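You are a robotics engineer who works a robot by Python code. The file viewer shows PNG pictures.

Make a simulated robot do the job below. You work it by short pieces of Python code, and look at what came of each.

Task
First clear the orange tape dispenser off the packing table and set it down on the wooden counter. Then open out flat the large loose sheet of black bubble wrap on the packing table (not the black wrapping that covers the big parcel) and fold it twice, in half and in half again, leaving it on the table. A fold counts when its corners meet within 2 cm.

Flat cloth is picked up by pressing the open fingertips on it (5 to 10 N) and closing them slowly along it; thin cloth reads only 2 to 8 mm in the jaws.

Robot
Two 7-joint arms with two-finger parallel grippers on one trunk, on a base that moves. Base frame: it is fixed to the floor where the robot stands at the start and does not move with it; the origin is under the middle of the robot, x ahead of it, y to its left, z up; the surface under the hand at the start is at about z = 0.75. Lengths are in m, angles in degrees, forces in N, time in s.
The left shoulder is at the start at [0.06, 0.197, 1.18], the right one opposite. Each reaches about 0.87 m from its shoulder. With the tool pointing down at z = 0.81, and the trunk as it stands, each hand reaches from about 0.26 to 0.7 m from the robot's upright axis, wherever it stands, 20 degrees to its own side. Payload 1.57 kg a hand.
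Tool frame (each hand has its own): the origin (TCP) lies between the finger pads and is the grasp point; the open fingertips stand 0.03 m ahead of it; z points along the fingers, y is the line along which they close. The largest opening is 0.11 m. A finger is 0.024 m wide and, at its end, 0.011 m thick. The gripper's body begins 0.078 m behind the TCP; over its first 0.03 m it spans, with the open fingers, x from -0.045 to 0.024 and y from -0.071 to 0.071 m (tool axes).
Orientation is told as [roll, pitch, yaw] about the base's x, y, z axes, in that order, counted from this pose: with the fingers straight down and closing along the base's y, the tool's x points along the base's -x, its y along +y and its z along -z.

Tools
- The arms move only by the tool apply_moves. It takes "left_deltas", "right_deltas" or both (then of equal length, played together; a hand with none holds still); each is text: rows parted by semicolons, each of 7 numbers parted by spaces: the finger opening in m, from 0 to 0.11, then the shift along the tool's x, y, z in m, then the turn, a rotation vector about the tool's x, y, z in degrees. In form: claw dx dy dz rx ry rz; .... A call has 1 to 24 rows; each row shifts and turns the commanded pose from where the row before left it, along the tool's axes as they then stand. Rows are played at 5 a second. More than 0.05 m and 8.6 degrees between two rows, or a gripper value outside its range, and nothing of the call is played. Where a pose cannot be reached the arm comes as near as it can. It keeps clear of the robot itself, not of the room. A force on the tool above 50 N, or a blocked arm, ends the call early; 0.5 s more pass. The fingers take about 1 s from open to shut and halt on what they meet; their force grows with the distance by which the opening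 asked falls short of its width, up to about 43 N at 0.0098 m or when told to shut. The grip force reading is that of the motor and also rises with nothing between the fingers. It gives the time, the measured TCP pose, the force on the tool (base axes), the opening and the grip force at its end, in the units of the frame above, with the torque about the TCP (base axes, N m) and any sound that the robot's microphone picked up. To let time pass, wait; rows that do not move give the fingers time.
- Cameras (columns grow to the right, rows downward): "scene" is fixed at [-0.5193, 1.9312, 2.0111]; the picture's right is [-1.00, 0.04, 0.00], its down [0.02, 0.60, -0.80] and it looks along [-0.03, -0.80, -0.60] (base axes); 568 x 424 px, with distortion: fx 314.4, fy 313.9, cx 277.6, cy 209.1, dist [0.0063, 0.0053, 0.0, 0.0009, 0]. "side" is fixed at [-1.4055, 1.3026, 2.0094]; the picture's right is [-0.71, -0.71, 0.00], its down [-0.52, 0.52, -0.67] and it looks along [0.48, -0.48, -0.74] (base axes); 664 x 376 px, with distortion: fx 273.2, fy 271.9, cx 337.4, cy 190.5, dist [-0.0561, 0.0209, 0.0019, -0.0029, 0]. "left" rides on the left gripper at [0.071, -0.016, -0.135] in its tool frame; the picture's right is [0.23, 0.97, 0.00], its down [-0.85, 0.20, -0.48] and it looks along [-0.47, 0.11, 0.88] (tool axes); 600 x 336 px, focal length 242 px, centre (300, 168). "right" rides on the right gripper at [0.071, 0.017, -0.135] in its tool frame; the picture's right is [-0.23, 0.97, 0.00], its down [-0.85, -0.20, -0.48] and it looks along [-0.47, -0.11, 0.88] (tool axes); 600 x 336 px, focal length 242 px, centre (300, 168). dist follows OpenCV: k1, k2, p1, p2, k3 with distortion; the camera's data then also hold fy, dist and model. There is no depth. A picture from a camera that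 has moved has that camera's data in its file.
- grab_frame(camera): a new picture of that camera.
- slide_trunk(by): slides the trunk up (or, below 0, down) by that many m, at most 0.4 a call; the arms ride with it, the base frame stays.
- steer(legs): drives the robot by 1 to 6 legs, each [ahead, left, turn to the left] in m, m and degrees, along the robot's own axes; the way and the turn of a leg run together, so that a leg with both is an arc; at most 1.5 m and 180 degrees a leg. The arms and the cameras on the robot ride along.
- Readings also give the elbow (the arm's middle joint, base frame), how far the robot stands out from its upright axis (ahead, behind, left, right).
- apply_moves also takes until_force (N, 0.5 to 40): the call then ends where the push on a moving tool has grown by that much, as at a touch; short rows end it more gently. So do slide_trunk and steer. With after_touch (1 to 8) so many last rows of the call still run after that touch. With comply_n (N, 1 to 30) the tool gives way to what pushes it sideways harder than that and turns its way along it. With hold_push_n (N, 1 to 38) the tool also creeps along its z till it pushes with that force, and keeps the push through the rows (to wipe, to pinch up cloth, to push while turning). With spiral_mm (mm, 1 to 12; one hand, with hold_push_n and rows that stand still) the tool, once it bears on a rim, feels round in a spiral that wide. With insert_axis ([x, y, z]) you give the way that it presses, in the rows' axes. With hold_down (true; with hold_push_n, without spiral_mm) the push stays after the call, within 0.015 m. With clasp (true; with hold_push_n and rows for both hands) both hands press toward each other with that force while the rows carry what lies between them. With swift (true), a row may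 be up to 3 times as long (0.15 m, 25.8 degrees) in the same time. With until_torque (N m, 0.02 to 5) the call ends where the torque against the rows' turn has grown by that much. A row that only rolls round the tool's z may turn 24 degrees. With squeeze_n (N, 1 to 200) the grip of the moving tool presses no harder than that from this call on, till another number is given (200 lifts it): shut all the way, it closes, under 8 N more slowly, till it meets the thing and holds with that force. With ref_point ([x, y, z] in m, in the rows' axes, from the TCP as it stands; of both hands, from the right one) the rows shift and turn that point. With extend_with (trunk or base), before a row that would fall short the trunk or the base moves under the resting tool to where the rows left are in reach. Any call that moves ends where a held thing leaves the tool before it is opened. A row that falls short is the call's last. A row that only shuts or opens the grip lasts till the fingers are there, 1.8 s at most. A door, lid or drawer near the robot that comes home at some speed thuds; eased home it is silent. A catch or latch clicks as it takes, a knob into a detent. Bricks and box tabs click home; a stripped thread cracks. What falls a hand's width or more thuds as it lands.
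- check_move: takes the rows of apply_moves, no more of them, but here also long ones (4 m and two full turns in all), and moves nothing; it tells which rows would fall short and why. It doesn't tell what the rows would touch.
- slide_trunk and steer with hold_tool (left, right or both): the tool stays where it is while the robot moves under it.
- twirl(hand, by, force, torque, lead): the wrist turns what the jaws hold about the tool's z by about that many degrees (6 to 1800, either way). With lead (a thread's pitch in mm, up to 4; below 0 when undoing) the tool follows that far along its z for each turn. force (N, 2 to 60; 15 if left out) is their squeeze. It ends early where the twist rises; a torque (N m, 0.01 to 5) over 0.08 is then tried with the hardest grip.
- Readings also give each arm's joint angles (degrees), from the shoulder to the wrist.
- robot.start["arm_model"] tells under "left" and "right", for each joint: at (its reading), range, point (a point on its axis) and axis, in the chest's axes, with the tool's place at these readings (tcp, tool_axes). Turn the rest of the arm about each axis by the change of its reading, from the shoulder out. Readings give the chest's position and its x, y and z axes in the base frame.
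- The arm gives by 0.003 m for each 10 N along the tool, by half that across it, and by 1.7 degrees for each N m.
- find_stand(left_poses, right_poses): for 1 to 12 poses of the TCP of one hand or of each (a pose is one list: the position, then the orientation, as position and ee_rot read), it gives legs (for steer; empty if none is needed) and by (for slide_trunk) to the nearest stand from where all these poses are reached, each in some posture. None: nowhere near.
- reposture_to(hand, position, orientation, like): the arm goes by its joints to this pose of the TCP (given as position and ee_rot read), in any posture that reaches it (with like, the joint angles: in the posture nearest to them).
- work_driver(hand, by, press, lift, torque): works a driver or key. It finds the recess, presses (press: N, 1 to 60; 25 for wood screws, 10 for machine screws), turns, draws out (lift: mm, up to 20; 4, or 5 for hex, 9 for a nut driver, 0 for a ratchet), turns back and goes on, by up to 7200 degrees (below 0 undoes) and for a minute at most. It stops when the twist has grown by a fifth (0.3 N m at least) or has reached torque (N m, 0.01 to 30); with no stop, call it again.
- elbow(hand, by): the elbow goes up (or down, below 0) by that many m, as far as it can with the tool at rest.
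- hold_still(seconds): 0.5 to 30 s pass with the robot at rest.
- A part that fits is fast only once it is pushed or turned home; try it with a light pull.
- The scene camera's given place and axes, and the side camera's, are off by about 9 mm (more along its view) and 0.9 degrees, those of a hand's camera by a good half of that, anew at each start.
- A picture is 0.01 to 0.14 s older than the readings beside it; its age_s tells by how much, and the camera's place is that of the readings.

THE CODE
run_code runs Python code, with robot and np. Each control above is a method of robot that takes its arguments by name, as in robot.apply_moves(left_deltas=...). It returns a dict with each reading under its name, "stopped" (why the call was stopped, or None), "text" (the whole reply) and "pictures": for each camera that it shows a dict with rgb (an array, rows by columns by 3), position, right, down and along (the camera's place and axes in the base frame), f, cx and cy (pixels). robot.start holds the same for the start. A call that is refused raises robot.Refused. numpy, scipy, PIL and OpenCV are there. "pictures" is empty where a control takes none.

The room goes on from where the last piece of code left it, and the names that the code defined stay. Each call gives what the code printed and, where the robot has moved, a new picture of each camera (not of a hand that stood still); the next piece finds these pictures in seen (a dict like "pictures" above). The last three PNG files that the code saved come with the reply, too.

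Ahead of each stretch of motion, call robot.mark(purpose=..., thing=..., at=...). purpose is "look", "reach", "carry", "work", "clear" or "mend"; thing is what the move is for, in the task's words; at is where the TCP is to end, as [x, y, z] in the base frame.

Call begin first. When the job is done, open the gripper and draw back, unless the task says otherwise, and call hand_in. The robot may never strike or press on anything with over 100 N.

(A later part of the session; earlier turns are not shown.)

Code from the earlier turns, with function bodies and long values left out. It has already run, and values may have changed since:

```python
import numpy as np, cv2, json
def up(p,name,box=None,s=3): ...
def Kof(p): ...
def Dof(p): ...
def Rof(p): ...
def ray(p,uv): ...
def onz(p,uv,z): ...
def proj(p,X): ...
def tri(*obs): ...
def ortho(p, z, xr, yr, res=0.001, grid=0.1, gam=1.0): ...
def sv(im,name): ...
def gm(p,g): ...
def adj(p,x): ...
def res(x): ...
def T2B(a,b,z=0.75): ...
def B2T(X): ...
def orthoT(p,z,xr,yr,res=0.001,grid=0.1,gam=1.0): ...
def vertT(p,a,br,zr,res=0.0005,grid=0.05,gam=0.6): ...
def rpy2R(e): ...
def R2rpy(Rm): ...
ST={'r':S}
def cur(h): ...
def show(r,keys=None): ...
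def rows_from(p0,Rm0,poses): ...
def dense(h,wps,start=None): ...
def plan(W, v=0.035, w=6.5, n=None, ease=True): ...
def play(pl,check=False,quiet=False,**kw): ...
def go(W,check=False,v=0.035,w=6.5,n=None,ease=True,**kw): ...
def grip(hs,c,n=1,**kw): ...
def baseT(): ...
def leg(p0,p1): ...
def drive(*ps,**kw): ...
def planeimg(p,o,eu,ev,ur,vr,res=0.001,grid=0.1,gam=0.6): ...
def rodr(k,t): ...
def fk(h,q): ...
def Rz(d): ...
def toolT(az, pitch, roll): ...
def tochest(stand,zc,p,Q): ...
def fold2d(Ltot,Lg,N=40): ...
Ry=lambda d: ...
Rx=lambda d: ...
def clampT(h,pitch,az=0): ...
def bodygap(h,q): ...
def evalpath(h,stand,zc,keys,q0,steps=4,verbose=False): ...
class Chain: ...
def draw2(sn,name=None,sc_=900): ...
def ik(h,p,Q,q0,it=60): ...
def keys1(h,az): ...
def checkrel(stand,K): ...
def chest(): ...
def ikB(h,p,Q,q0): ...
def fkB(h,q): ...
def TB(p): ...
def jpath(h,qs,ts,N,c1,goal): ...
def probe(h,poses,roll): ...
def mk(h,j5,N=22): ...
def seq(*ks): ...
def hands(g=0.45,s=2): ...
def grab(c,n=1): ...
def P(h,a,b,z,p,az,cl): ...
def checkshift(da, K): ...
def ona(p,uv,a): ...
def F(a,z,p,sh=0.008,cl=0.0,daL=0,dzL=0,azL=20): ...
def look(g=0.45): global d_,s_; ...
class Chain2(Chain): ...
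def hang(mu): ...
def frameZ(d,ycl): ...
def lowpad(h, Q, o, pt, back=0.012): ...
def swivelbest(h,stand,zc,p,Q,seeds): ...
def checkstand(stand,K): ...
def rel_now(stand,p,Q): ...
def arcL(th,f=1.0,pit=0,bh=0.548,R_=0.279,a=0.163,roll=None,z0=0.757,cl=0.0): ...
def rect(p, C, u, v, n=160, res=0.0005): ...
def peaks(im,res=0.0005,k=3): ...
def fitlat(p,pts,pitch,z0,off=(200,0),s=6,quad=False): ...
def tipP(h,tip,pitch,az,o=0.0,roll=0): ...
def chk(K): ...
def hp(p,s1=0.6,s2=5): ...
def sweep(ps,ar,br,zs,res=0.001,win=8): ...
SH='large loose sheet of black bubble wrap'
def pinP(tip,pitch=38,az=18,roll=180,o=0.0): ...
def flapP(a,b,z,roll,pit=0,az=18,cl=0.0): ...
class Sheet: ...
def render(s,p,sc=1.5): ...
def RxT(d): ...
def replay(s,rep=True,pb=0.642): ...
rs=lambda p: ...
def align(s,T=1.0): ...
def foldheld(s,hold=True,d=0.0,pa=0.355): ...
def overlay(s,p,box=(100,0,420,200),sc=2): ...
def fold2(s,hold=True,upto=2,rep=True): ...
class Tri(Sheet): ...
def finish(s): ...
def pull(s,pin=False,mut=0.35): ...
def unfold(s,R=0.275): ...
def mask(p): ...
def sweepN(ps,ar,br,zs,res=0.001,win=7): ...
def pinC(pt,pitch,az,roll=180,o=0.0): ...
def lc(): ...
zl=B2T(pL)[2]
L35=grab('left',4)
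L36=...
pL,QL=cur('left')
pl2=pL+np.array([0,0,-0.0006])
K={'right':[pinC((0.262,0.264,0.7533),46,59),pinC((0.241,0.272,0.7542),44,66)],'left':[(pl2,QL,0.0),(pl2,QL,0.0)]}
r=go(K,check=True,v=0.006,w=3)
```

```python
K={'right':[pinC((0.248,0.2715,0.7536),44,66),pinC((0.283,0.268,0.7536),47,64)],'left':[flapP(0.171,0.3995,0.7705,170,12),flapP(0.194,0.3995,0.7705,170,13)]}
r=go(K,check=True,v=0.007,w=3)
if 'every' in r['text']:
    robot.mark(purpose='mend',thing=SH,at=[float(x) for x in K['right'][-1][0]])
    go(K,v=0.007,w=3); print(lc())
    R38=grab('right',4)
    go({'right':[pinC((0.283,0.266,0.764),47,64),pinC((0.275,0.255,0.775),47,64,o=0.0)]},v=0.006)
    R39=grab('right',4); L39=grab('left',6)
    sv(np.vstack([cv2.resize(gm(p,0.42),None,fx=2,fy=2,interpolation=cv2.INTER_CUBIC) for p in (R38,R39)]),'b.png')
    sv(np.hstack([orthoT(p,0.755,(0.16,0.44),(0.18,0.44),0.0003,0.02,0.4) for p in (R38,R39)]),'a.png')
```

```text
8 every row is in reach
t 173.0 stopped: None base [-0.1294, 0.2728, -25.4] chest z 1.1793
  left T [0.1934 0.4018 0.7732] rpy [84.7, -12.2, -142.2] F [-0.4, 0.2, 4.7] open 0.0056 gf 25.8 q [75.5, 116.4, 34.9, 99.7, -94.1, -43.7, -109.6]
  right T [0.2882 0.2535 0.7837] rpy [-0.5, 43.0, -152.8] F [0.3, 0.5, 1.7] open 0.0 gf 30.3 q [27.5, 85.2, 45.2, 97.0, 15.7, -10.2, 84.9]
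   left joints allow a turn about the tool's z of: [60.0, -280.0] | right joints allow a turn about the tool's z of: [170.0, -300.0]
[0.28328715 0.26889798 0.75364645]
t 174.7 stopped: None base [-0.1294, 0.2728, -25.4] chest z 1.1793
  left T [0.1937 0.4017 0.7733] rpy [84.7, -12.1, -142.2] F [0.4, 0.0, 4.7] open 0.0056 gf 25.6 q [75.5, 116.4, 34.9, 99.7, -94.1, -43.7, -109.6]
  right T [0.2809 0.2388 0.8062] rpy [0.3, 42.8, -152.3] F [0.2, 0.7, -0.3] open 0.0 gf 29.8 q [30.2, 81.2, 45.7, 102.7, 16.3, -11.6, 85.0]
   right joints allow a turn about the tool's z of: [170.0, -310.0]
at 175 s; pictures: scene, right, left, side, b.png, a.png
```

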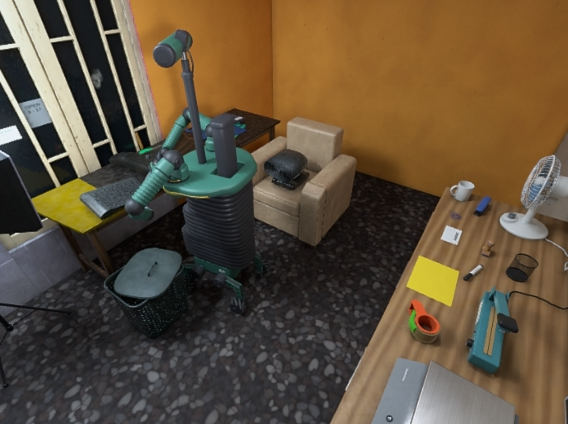

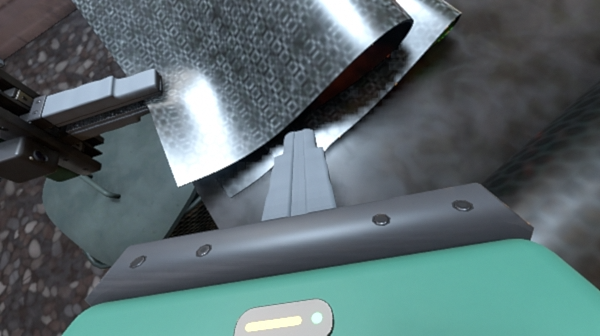

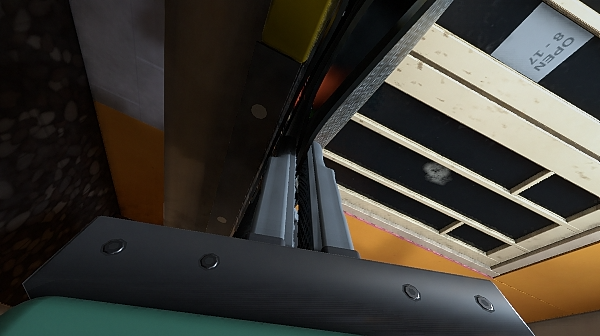

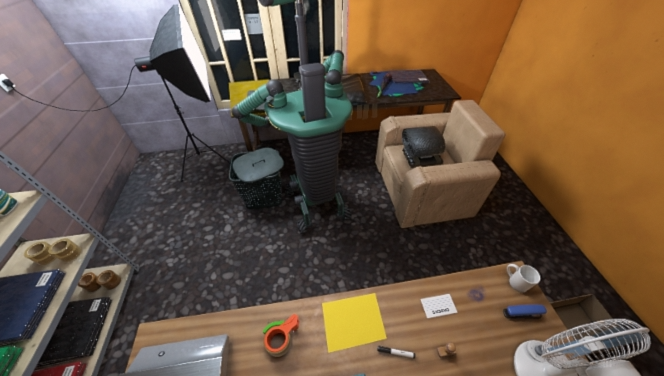

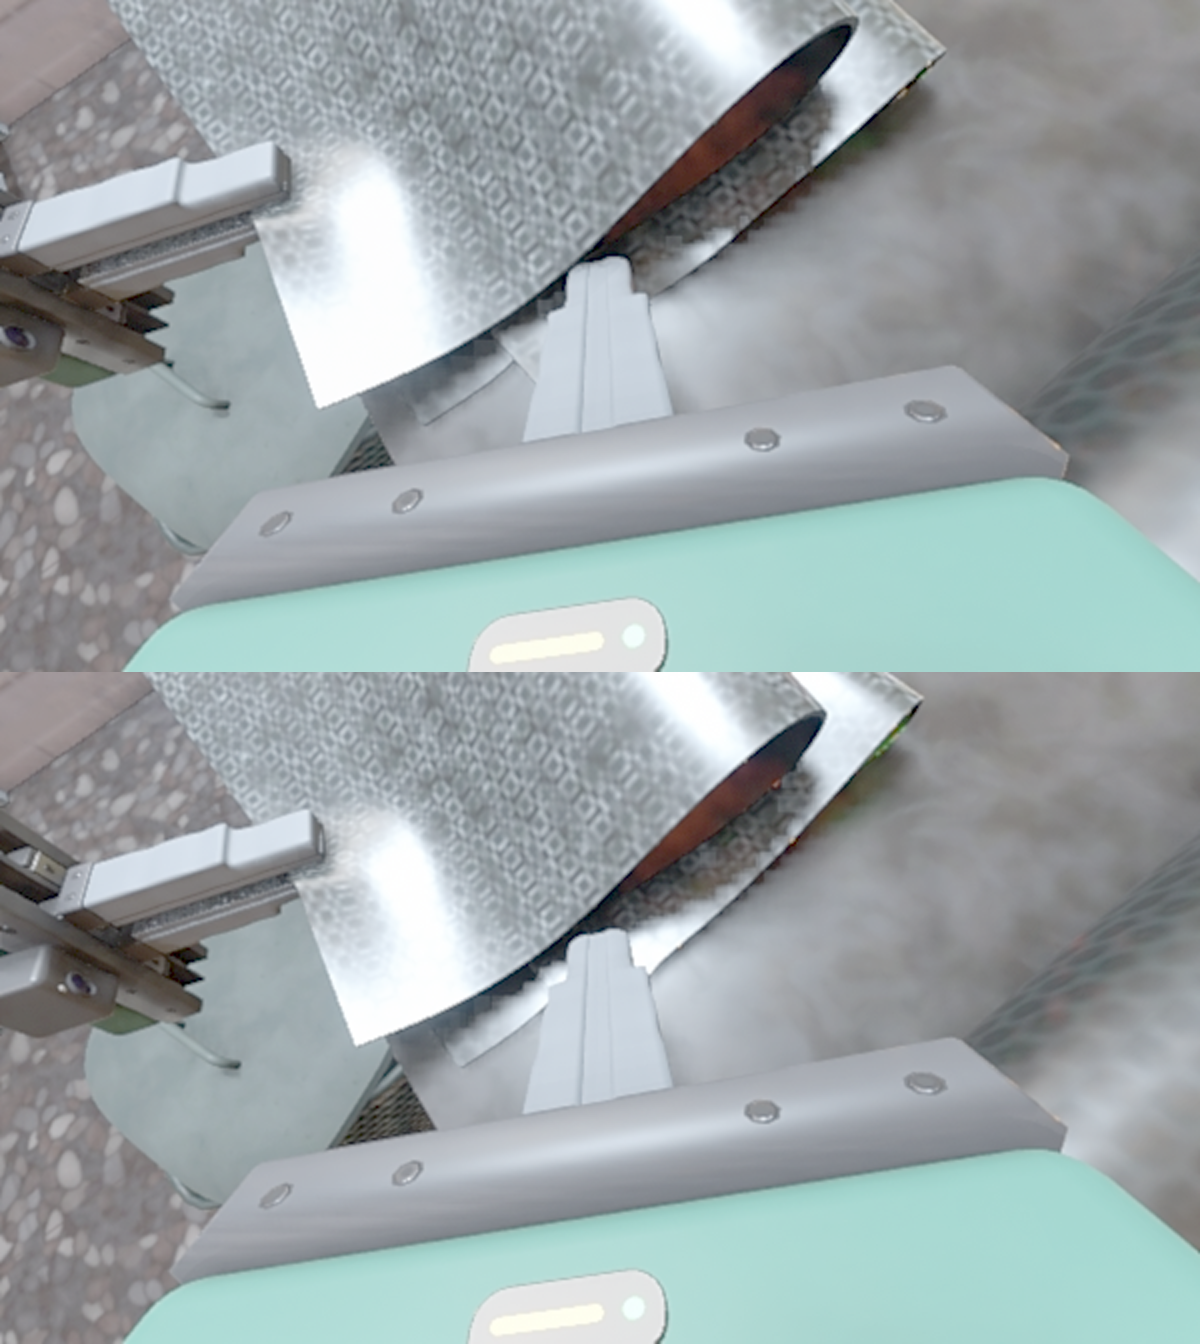

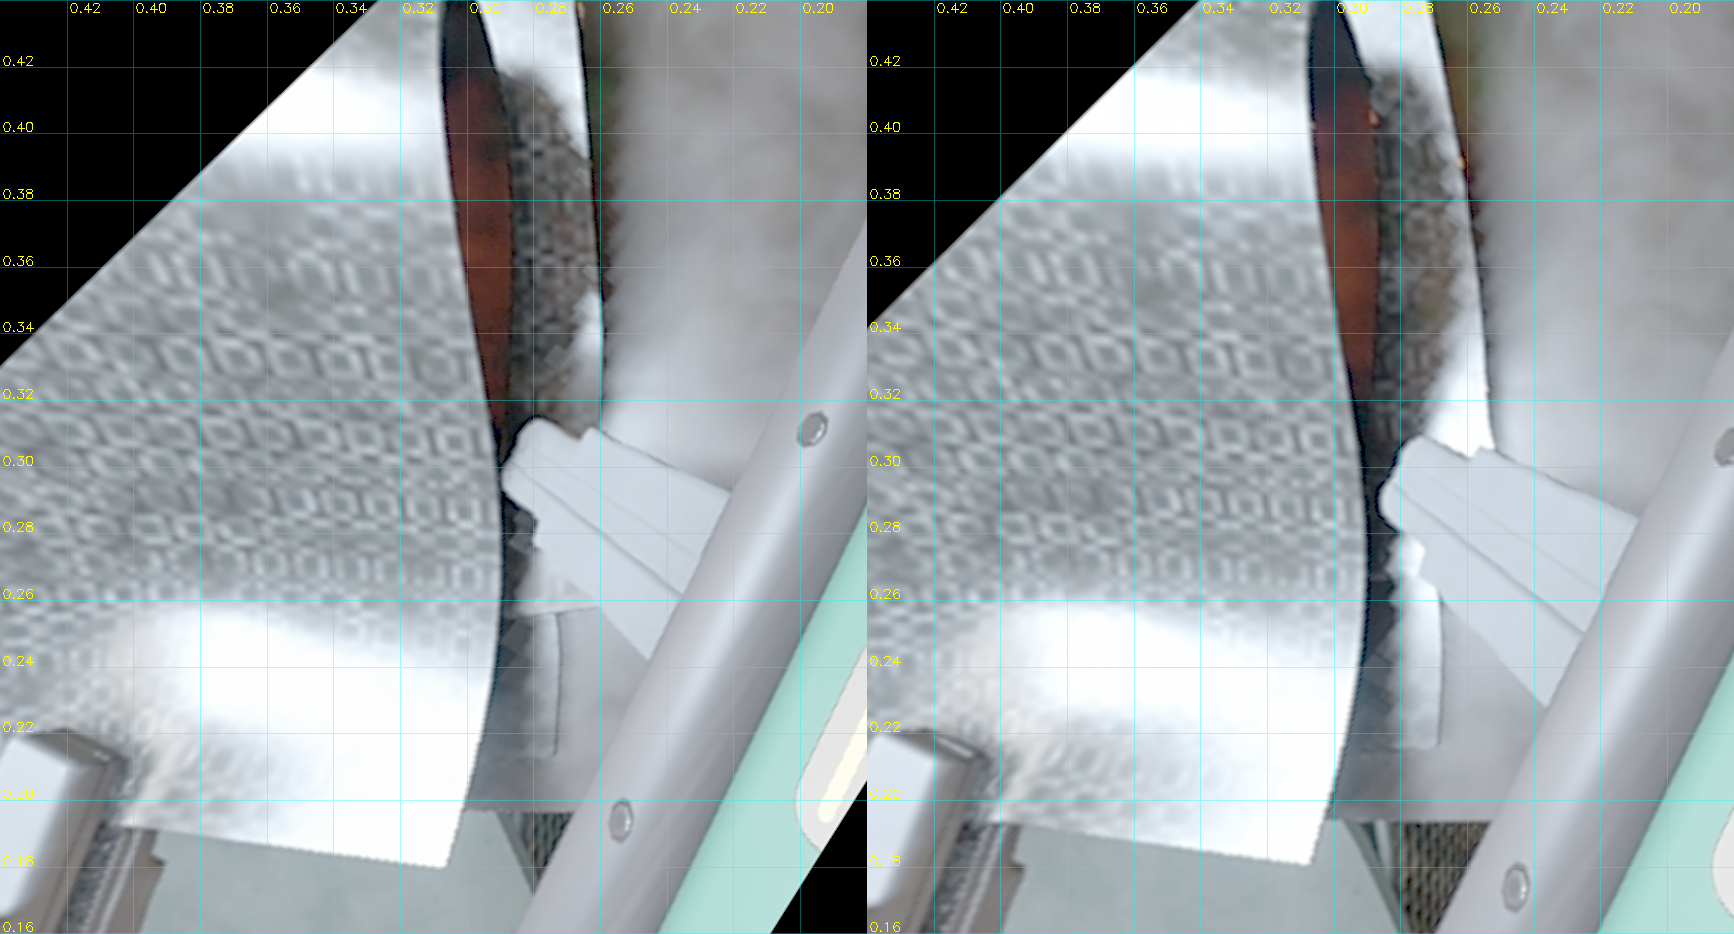

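```python
R39=grab('right',12); up(gm(R39,0.42),'b.png',(270,0,490,150),6)
Ss=grab('scene',32); Dd=grab('side',16)
sv(np.hstack([cv2.resize(gm(Ss,0.5)[170:235,70:145],None,fx=12,fy=12,interpolation=cv2.INTER_LANCZOS4),cv2.resize(gm(Dd,0.5)[65:130,225:300],None,fx=12,fy=12,interpolation=cv2.INTER_LANCZOS4)]),'c.png')
L39=grab('left',12); up(gm(L39,0.36),'a.png',(220,0,460,200),5)
print(np.round(B2T(R39['position']),3),np.round(B2T(L39['position']),3))
for nm,uv in [('low apex',(460,15)),('low mouth',(440,42)),('up apex',(412,21)),('up top',(385,33)),('up bottom',(398,48)),('L3',(350,85)),('L4',(340,72))]:
    print(nm,[np.round(B2T(onz(R39,uv,z))[:2],3).tolist() for z in (0.755,0.77,0.785,0.8,0.815)])
```

```text
[0.277 0.196 0.954] [0.079 0.503 0.753]
low apex [[0.478, 0.279], [0.463, 0.273], [0.447, 0.266], [0.432, 0.26], [0.417, 0.254]]
low mouth [[0.446, 0.269], [0.434, 0.264], [0.421, 0.258], [0.408, 0.253], [0.395, 0.247]]
up apex [[0.444, 0.302], [0.432, 0.294], [0.419, 0.286], [0.406, 0.278], [0.394, 0.27]]
up top [[0.419, 0.309], [0.408, 0.3], [0.397, 0.292], [0.386, 0.283], [0.376, 0.275]]
up bottom [[0.416, 0.289], [0.406, 0.282], [0.395, 0.275], [0.385, 0.268], [0.374, 0.261]]
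L3 [[0.361, 0.288], [0.355, 0.281], [0.348, 0.274], [0.342, 0.267], [0.336, 0.26]]
L4 [[0.363, 0.304], [0.356, 0.296], [0.35, 0.288], [0.343, 0.28], [0.337, 0.272]]
at 175 s; pictures: b.png, c.png, a.png
```

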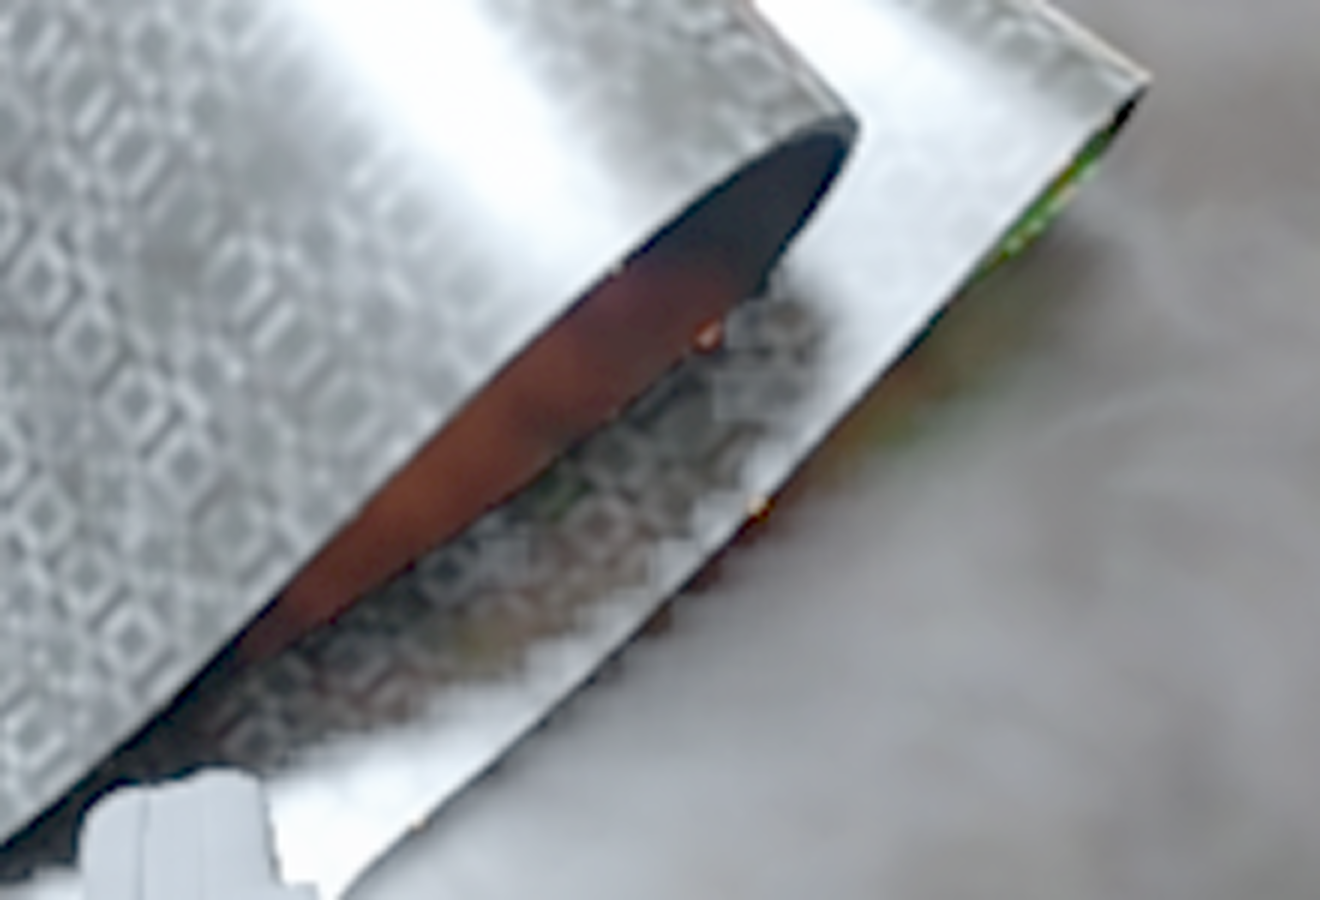

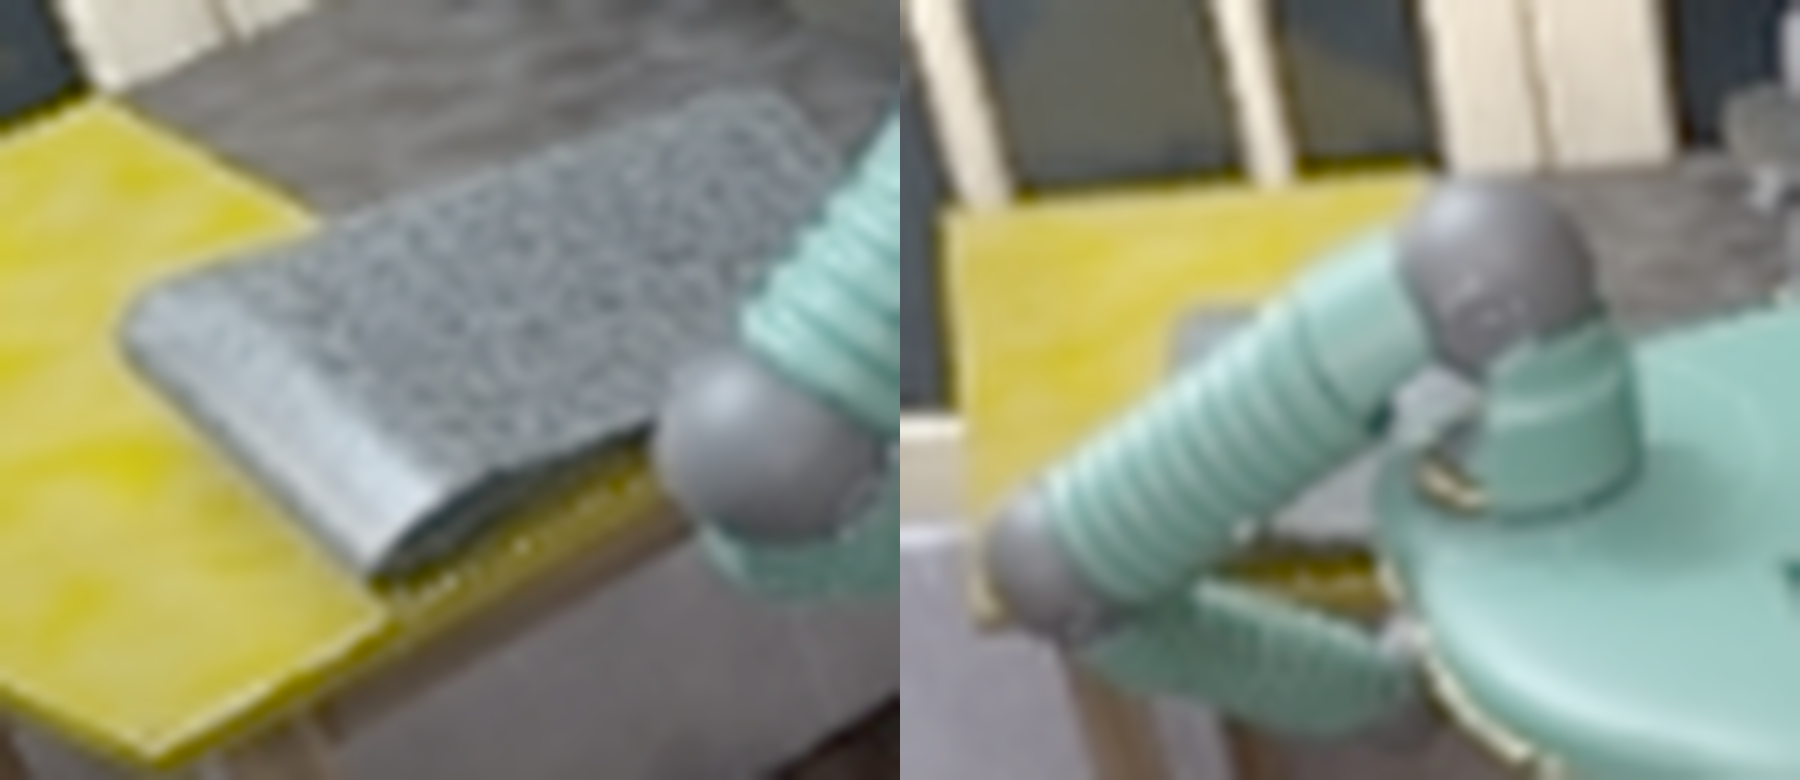

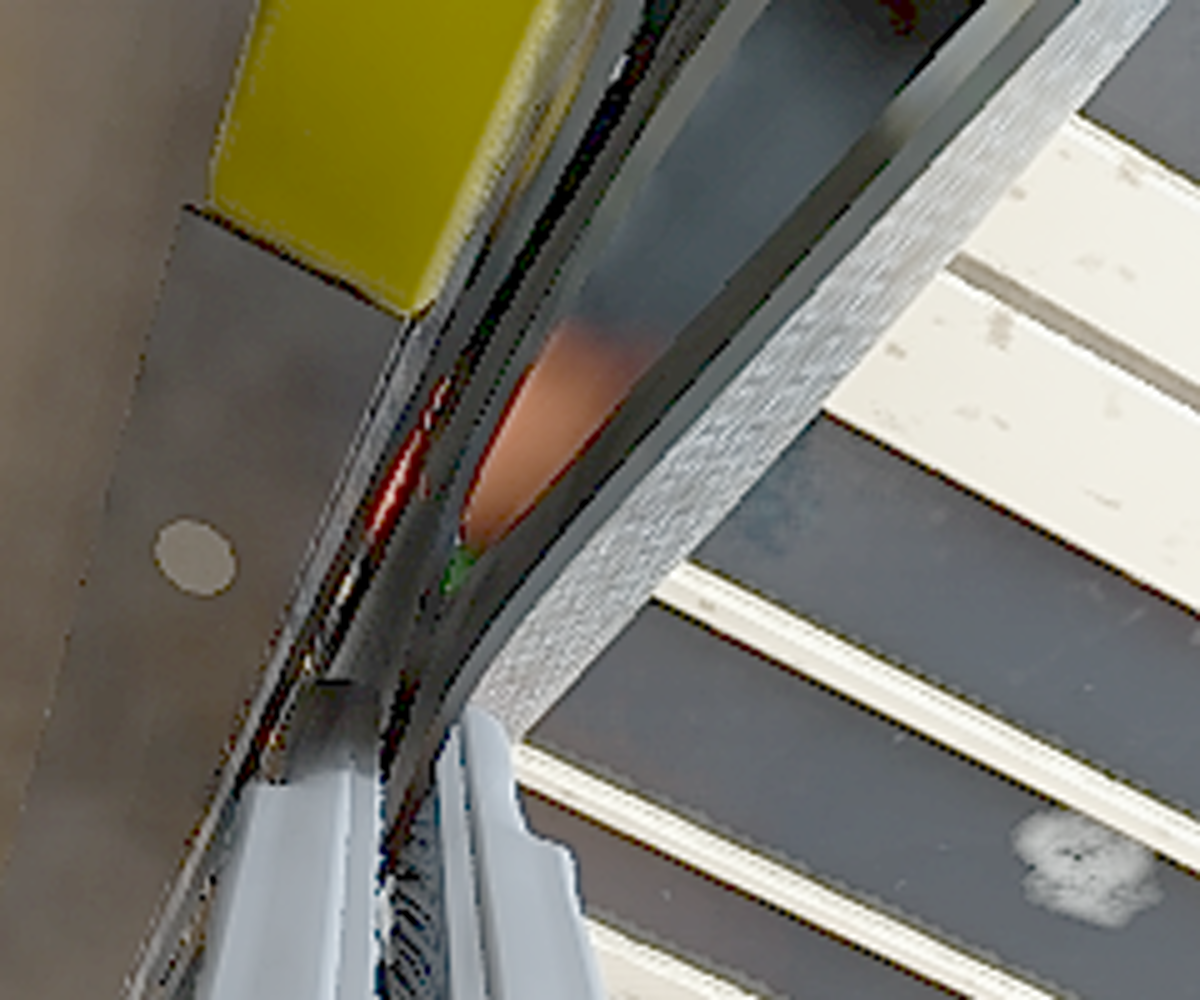

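```python
K={'left':[flapP(0.1937,0.402,0.779,170,13),flapP(0.196,0.416,0.783,168,13)],'right':[pinP((0.272,0.254,0.776),47,66,o=0.025),pinP((0.247,0.262,0.772),47,68,o=0.06)]}
r=go(K,check=True,v=0.008,w=3)
if 'every' in r['text']:
    robot.mark(purpose='mend',thing=SH,at=[float(x) for x in K['right'][-1][0]])
    go(K,v=0.008,w=3)
    R40=grab('right',8)
    up(gm(R40,0.42),'b.png',None,2.5); sv(orthoT(R40,0.754,(0.19,0.33),(0.21,0.34),0.00015,0.01,0.45),'a.png')
```

```text
7 every row is in reach
t 176.7 stopped: None base [-0.1294, 0.2728, -25.4] chest z 1.1799
  left T [0.1949 0.4151 0.7805] rpy [84.7, -14.0, -142.2] F [-0.4, -0.1, 0.0] open 0.0057 gf 26.0 q [75.5, 114.0, 35.1, 100.0, -94.5, -43.9, -105.4]
  right T [0.2412 0.2531 0.7992] rpy [0.0, 43.0, -148.1] F [0.4, 0.1, 0.8] open 0.0603 gf 0.1 q [30.8, 82.6, 46.5, 107.4, 14.0, -13.8, 83.1]
   left joints allow a turn about the tool's z of: [100.0, -270.0] | right joints allow a turn about the tool's z of: [170.0, -280.0]
at 177 s; pictures: scene, right, left, side, b.png, a.png
```

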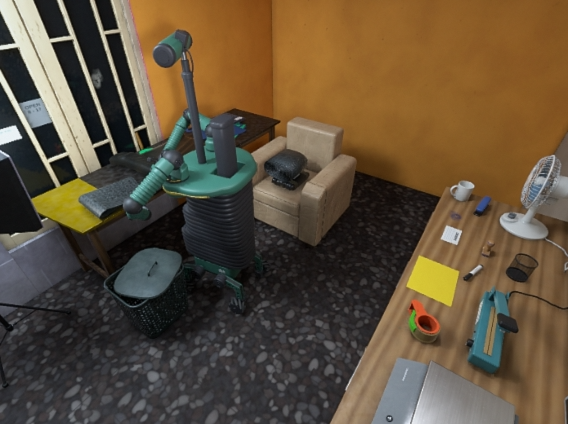

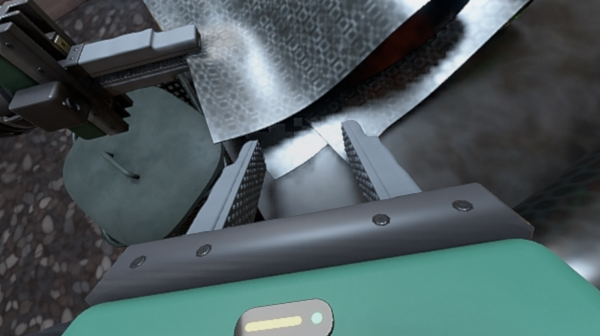

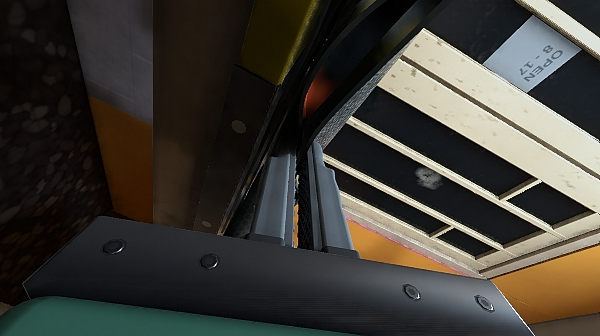

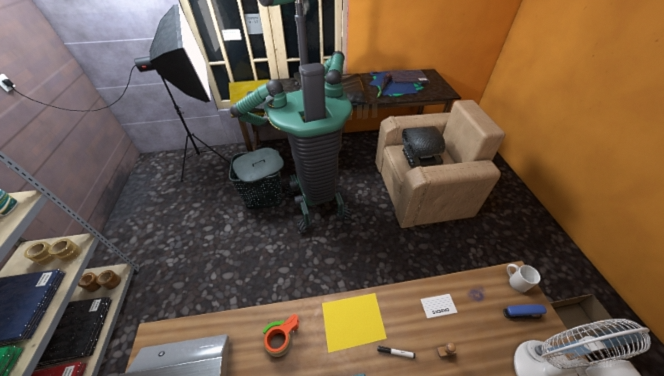

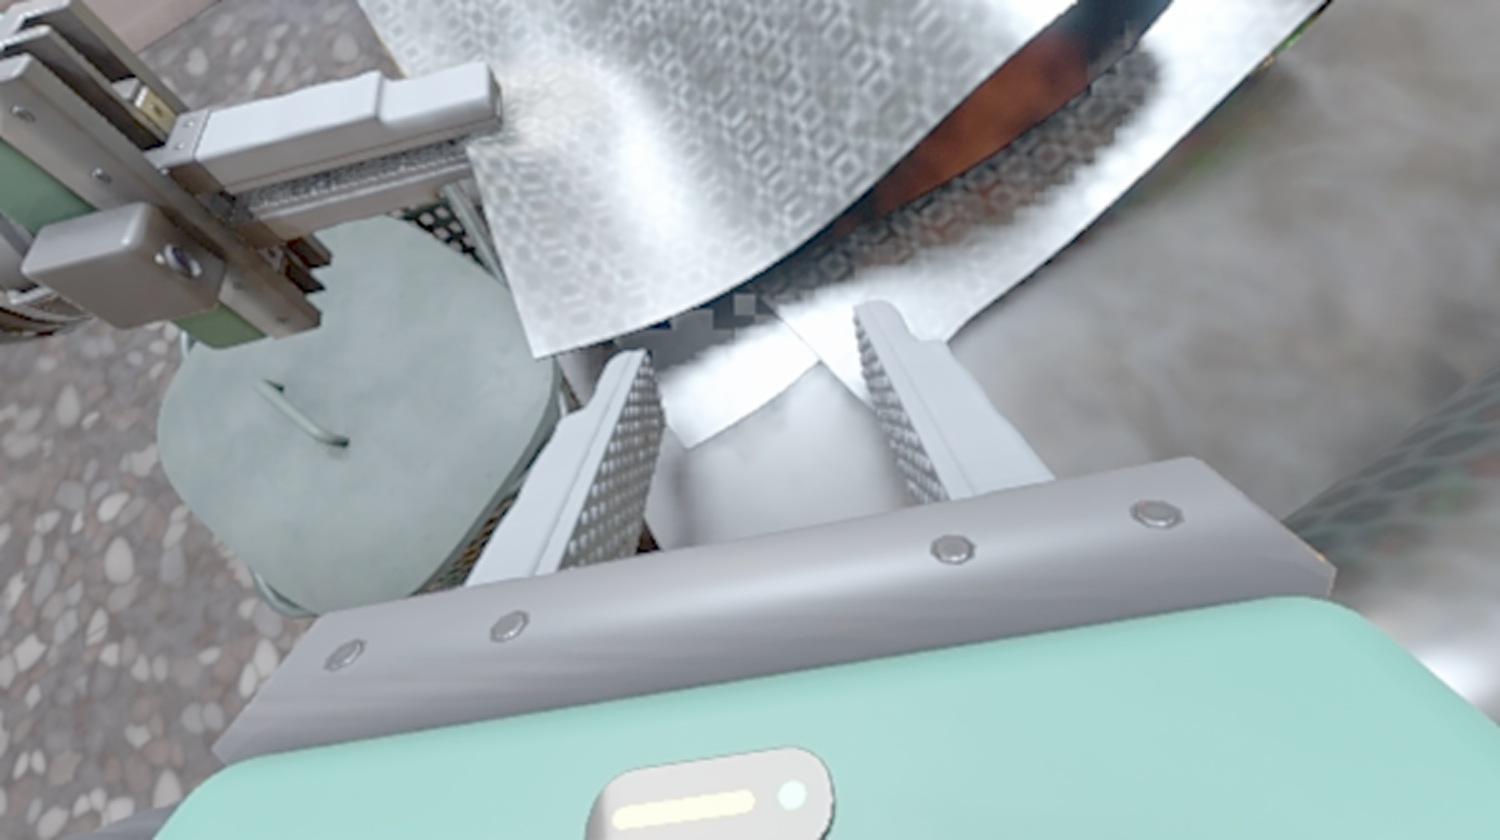

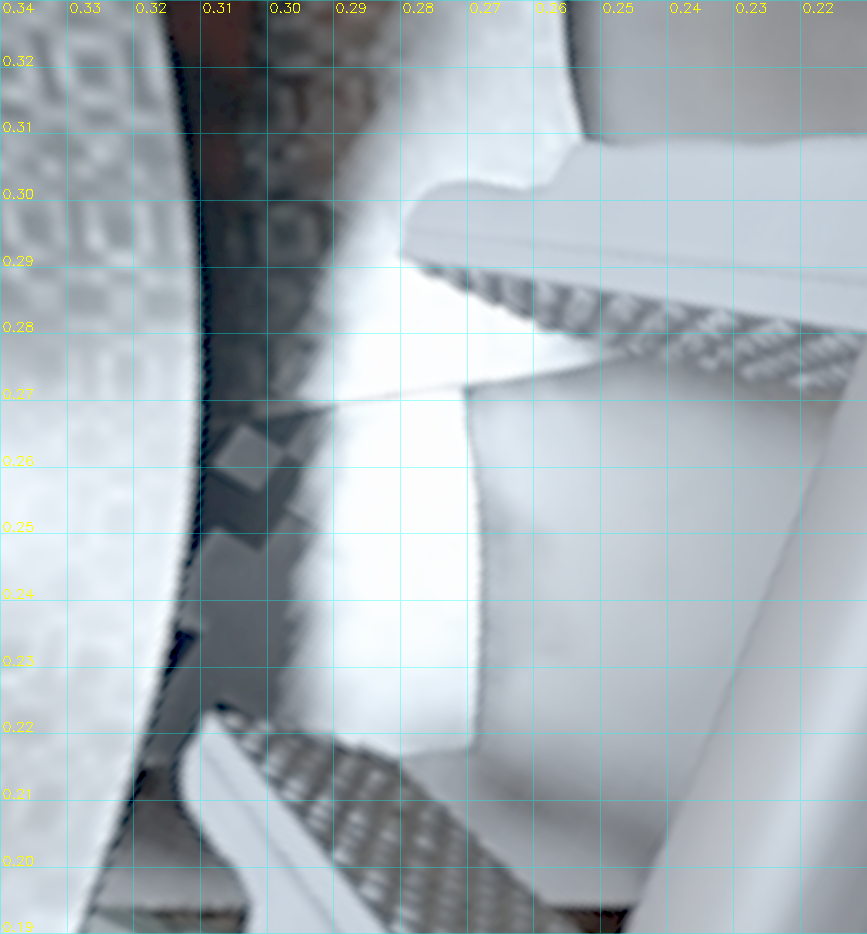

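```python
p,Q=cur('right'); im=cv2.resize(gm(R40,0.6)[105:205,235:395],None,fx=9,fy=9,interpolation=cv2.INTER_CUBIC)
def dot(X,c):
    uv=(proj(R40,X)[0]-[235,105])*9; cv2.circle(im,tuple(int(v) for v in uv),5,c,-1)
for sx in (-0.012,0.012):
    for sy in (-0.0406,-0.03015,0.03015,0.0406):
        for sz in (0.03,): dot(p+Q@np.array([sx,sy,sz]),(255,0,0) if sx<0 else (0,160,0))
for sy in (-0.03015,0.03015): dot(p+Q@np.array([-0.012,sy,0.0]),(0,0,255))
sv(im,'a.png')
```

```text
at 177 s; pictures: a.png
```

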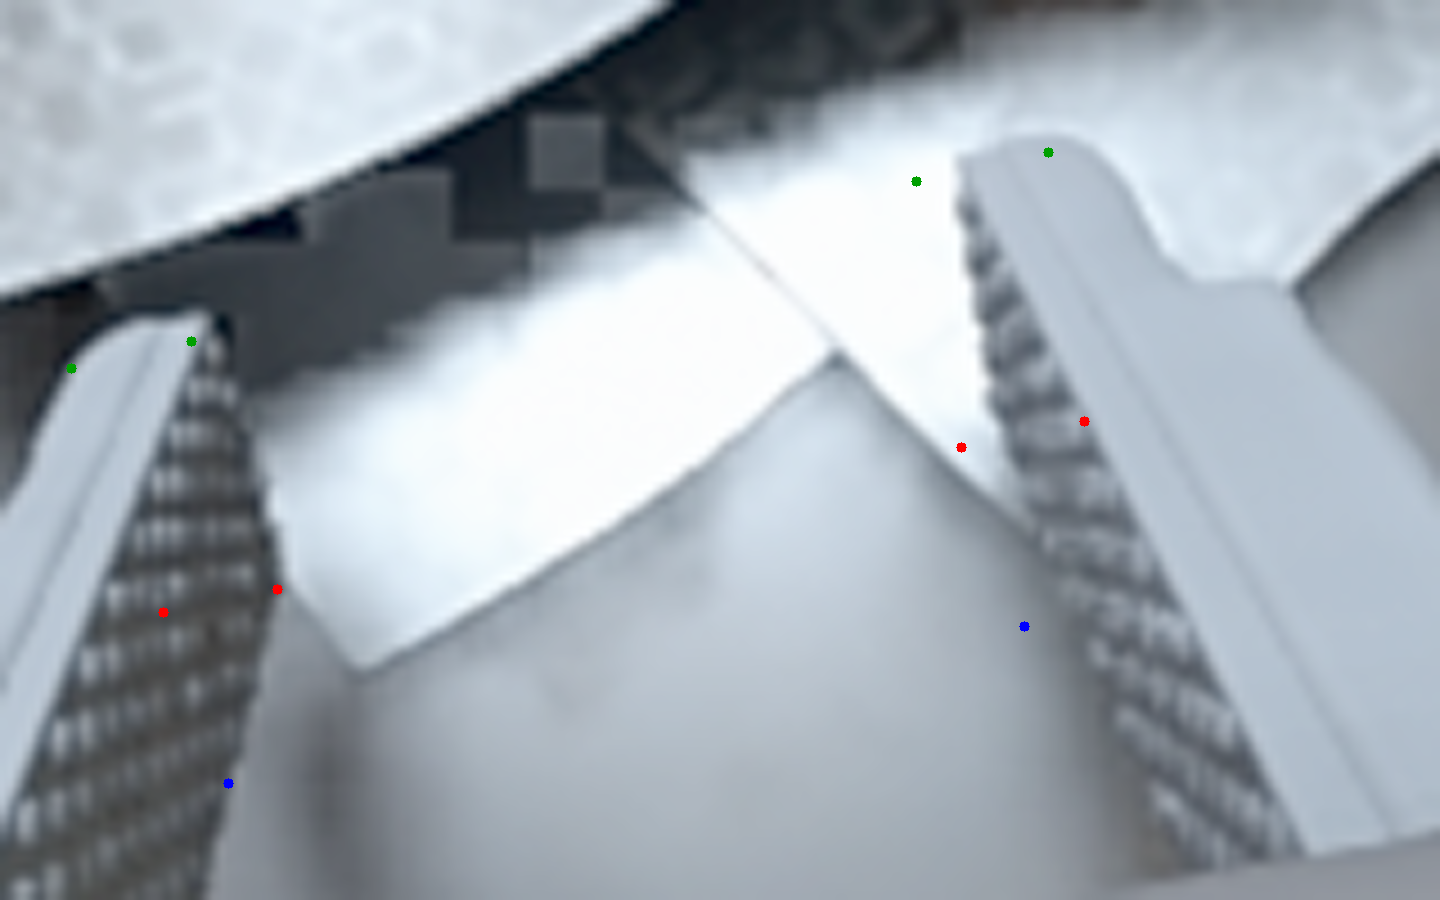

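```python
go({'right':[pinP((0.2555,0.2665,0.768),47,68,o=0.0825),pinP((0.2585,0.2678,0.7595),47,68,o=0.0825)]},v=0.005,w=3)
R41=grab('right',8)
def tips(pic,o=None,box=(215,95,415,205),s=7,g=0.6):
    p,Q=cur('right'); o=ST['r']['right_opening'] if o is None else o
    im=cv2.resize(gm(pic,g)[box[1]:box[3],box[0]:box[2]],None,fx=s,fy=s,interpolation=cv2.INTER_CUBIC)
    for sy in (-o/2-0.0105,-o/2,o/2,o/2+0.0105):
        X=p+Q@np.array([-0.012,sy,0.03]); 
        for Xz,c in ((X,(255,0,0)),(np.r_[X[:2],0.7535],(0,0,255))):
            uv=(proj(pic,Xz)[0]+[2.8,-3]-box[:2])*s; cv2.circle(im,tuple(int(v) for v in uv),4,c,-1)
    return im
sv(tips(R41),'a.png')
p,Q=cur('right'); o=ST['r']['right_opening']; print([np.round(B2T(p+Q@np.array([-0.012,sy,0.03])),4) for sy in (-o/2,o/2)])
```

```text
t 178.4 stopped: None base [-0.1294, 0.2728, -25.4] chest z 1.1799
  left T [0.1952 0.4151 0.7803] rpy [84.7, -14.0, -142.2] F [0.2, -0.1, -0.8] open 0.0057 gf 26.3 q [75.5, 114.0, 35.1, 100.0, -94.4, -43.8, -105.5]
  right T [0.2553 0.2556 0.7899] rpy [-0.1, 42.7, -148.6] F [0.8, -0.5, -0.3] open 0.0822 gf 0.0 q [29.1, 83.9, 45.8, 103.3, 14.6, -12.2, 83.0]
   right joints allow a turn about the tool's z of: [170.0, -290.0]
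[array([0.2216, 0.2818, 0.7598]), array([0.2977, 0.2508, 0.7597])]
at 178 s; pictures: scene, right, side, a.png
```

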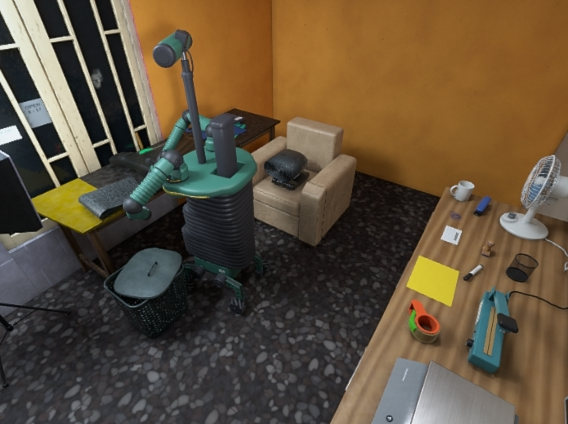

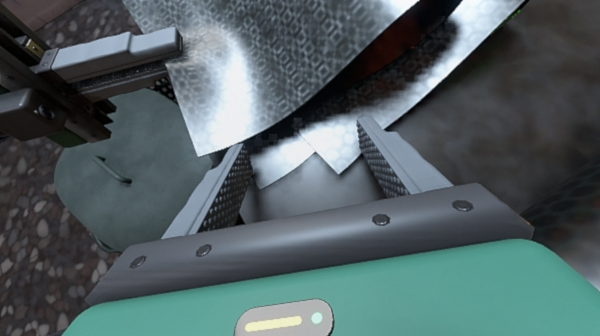

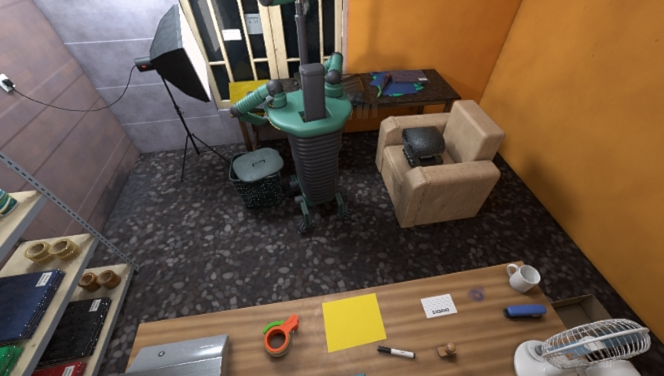

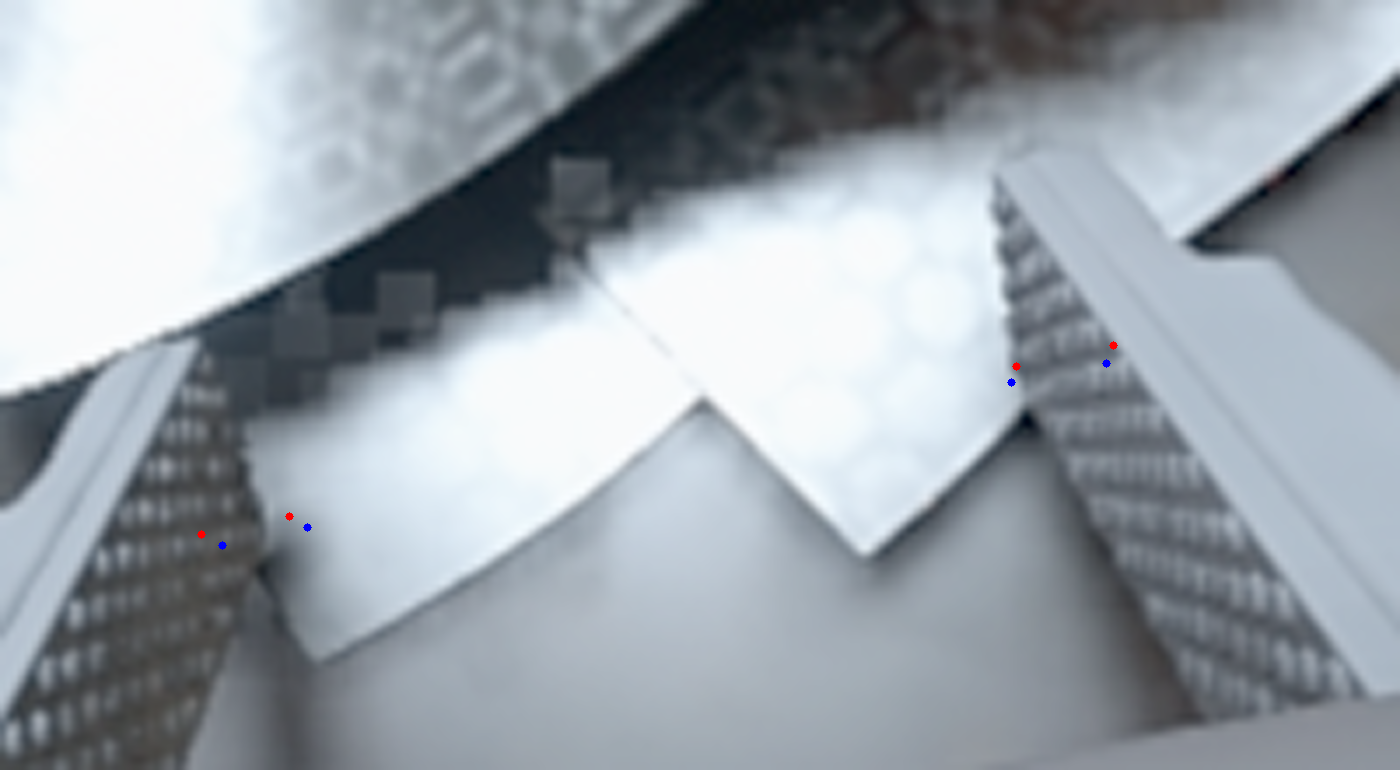

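```python
r=go({'right':[pinP((0.260,0.270,0.758),47,68,o=0.0822),pinP((0.260,0.270,0.746),47,68,o=0.0822)]},v=0.002,ease=False,until_force=6)
r=robot.hold_still(seconds=1.0); ST['r']=r; print(r['right_contact_force'],r['right_moment'],r['right_opening'])
p,Q=cur('right'); o=r['right_opening']; print([np.round(B2T(p+Q@np.array([-0.012,sy,0.03])),4) for sy in (-o/2,o/2)]); M=B2T(r['right_moment']); print('M along az',M@np.array([0.375,0.927,0]),'across',M@np.array([0.927,-0.375,0]))
R42=grab('right',8); sv(tips(R42),'a.png')
```

```text
t 180.7 stopped: stopped in row 9 (right hand): the force on the tool changed by as much as was asked; the commanded pose now lies on the row's line, as far along as the tool got base [-0.1294, 0.2728, -25.4] chest z 1.1798
  left T [0.1949 0.4151 0.7804] rpy [84.7, -14.0, -142.2] F [-0.2, 0.0, -0.2] open 0.0057 gf 25.5 q [75.5, 114.0, 35.1, 100.0, -94.4, -43.8, -105.5]
  right T [0.2552 0.2602 0.7829] rpy [0.2, 43.2, -148.4] F [0.7, 0.8, 2.3] open 0.0822 gf 0.1 q [29.0, 85.7, 46.1, 102.2, 13.8, -12.5, 82.4]
   right joints allow a turn about the tool's z of: [170.0, -290.0] | stopped in row 9 (right hand): the force on the tool changed by as much as was asked; the commanded pose now lies on the row's line, as far along as the tool got
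[1.0, 0.8, 3.3] [0.09, 0.01, 0.0] 0.0822
[array([0.2217, 0.2866, 0.7526]), array([0.2978, 0.2554, 0.7528])]
M along az 0.08191014804683436 across 0.038605057271628
at 182 s; pictures: scene, right, side, a.png
```

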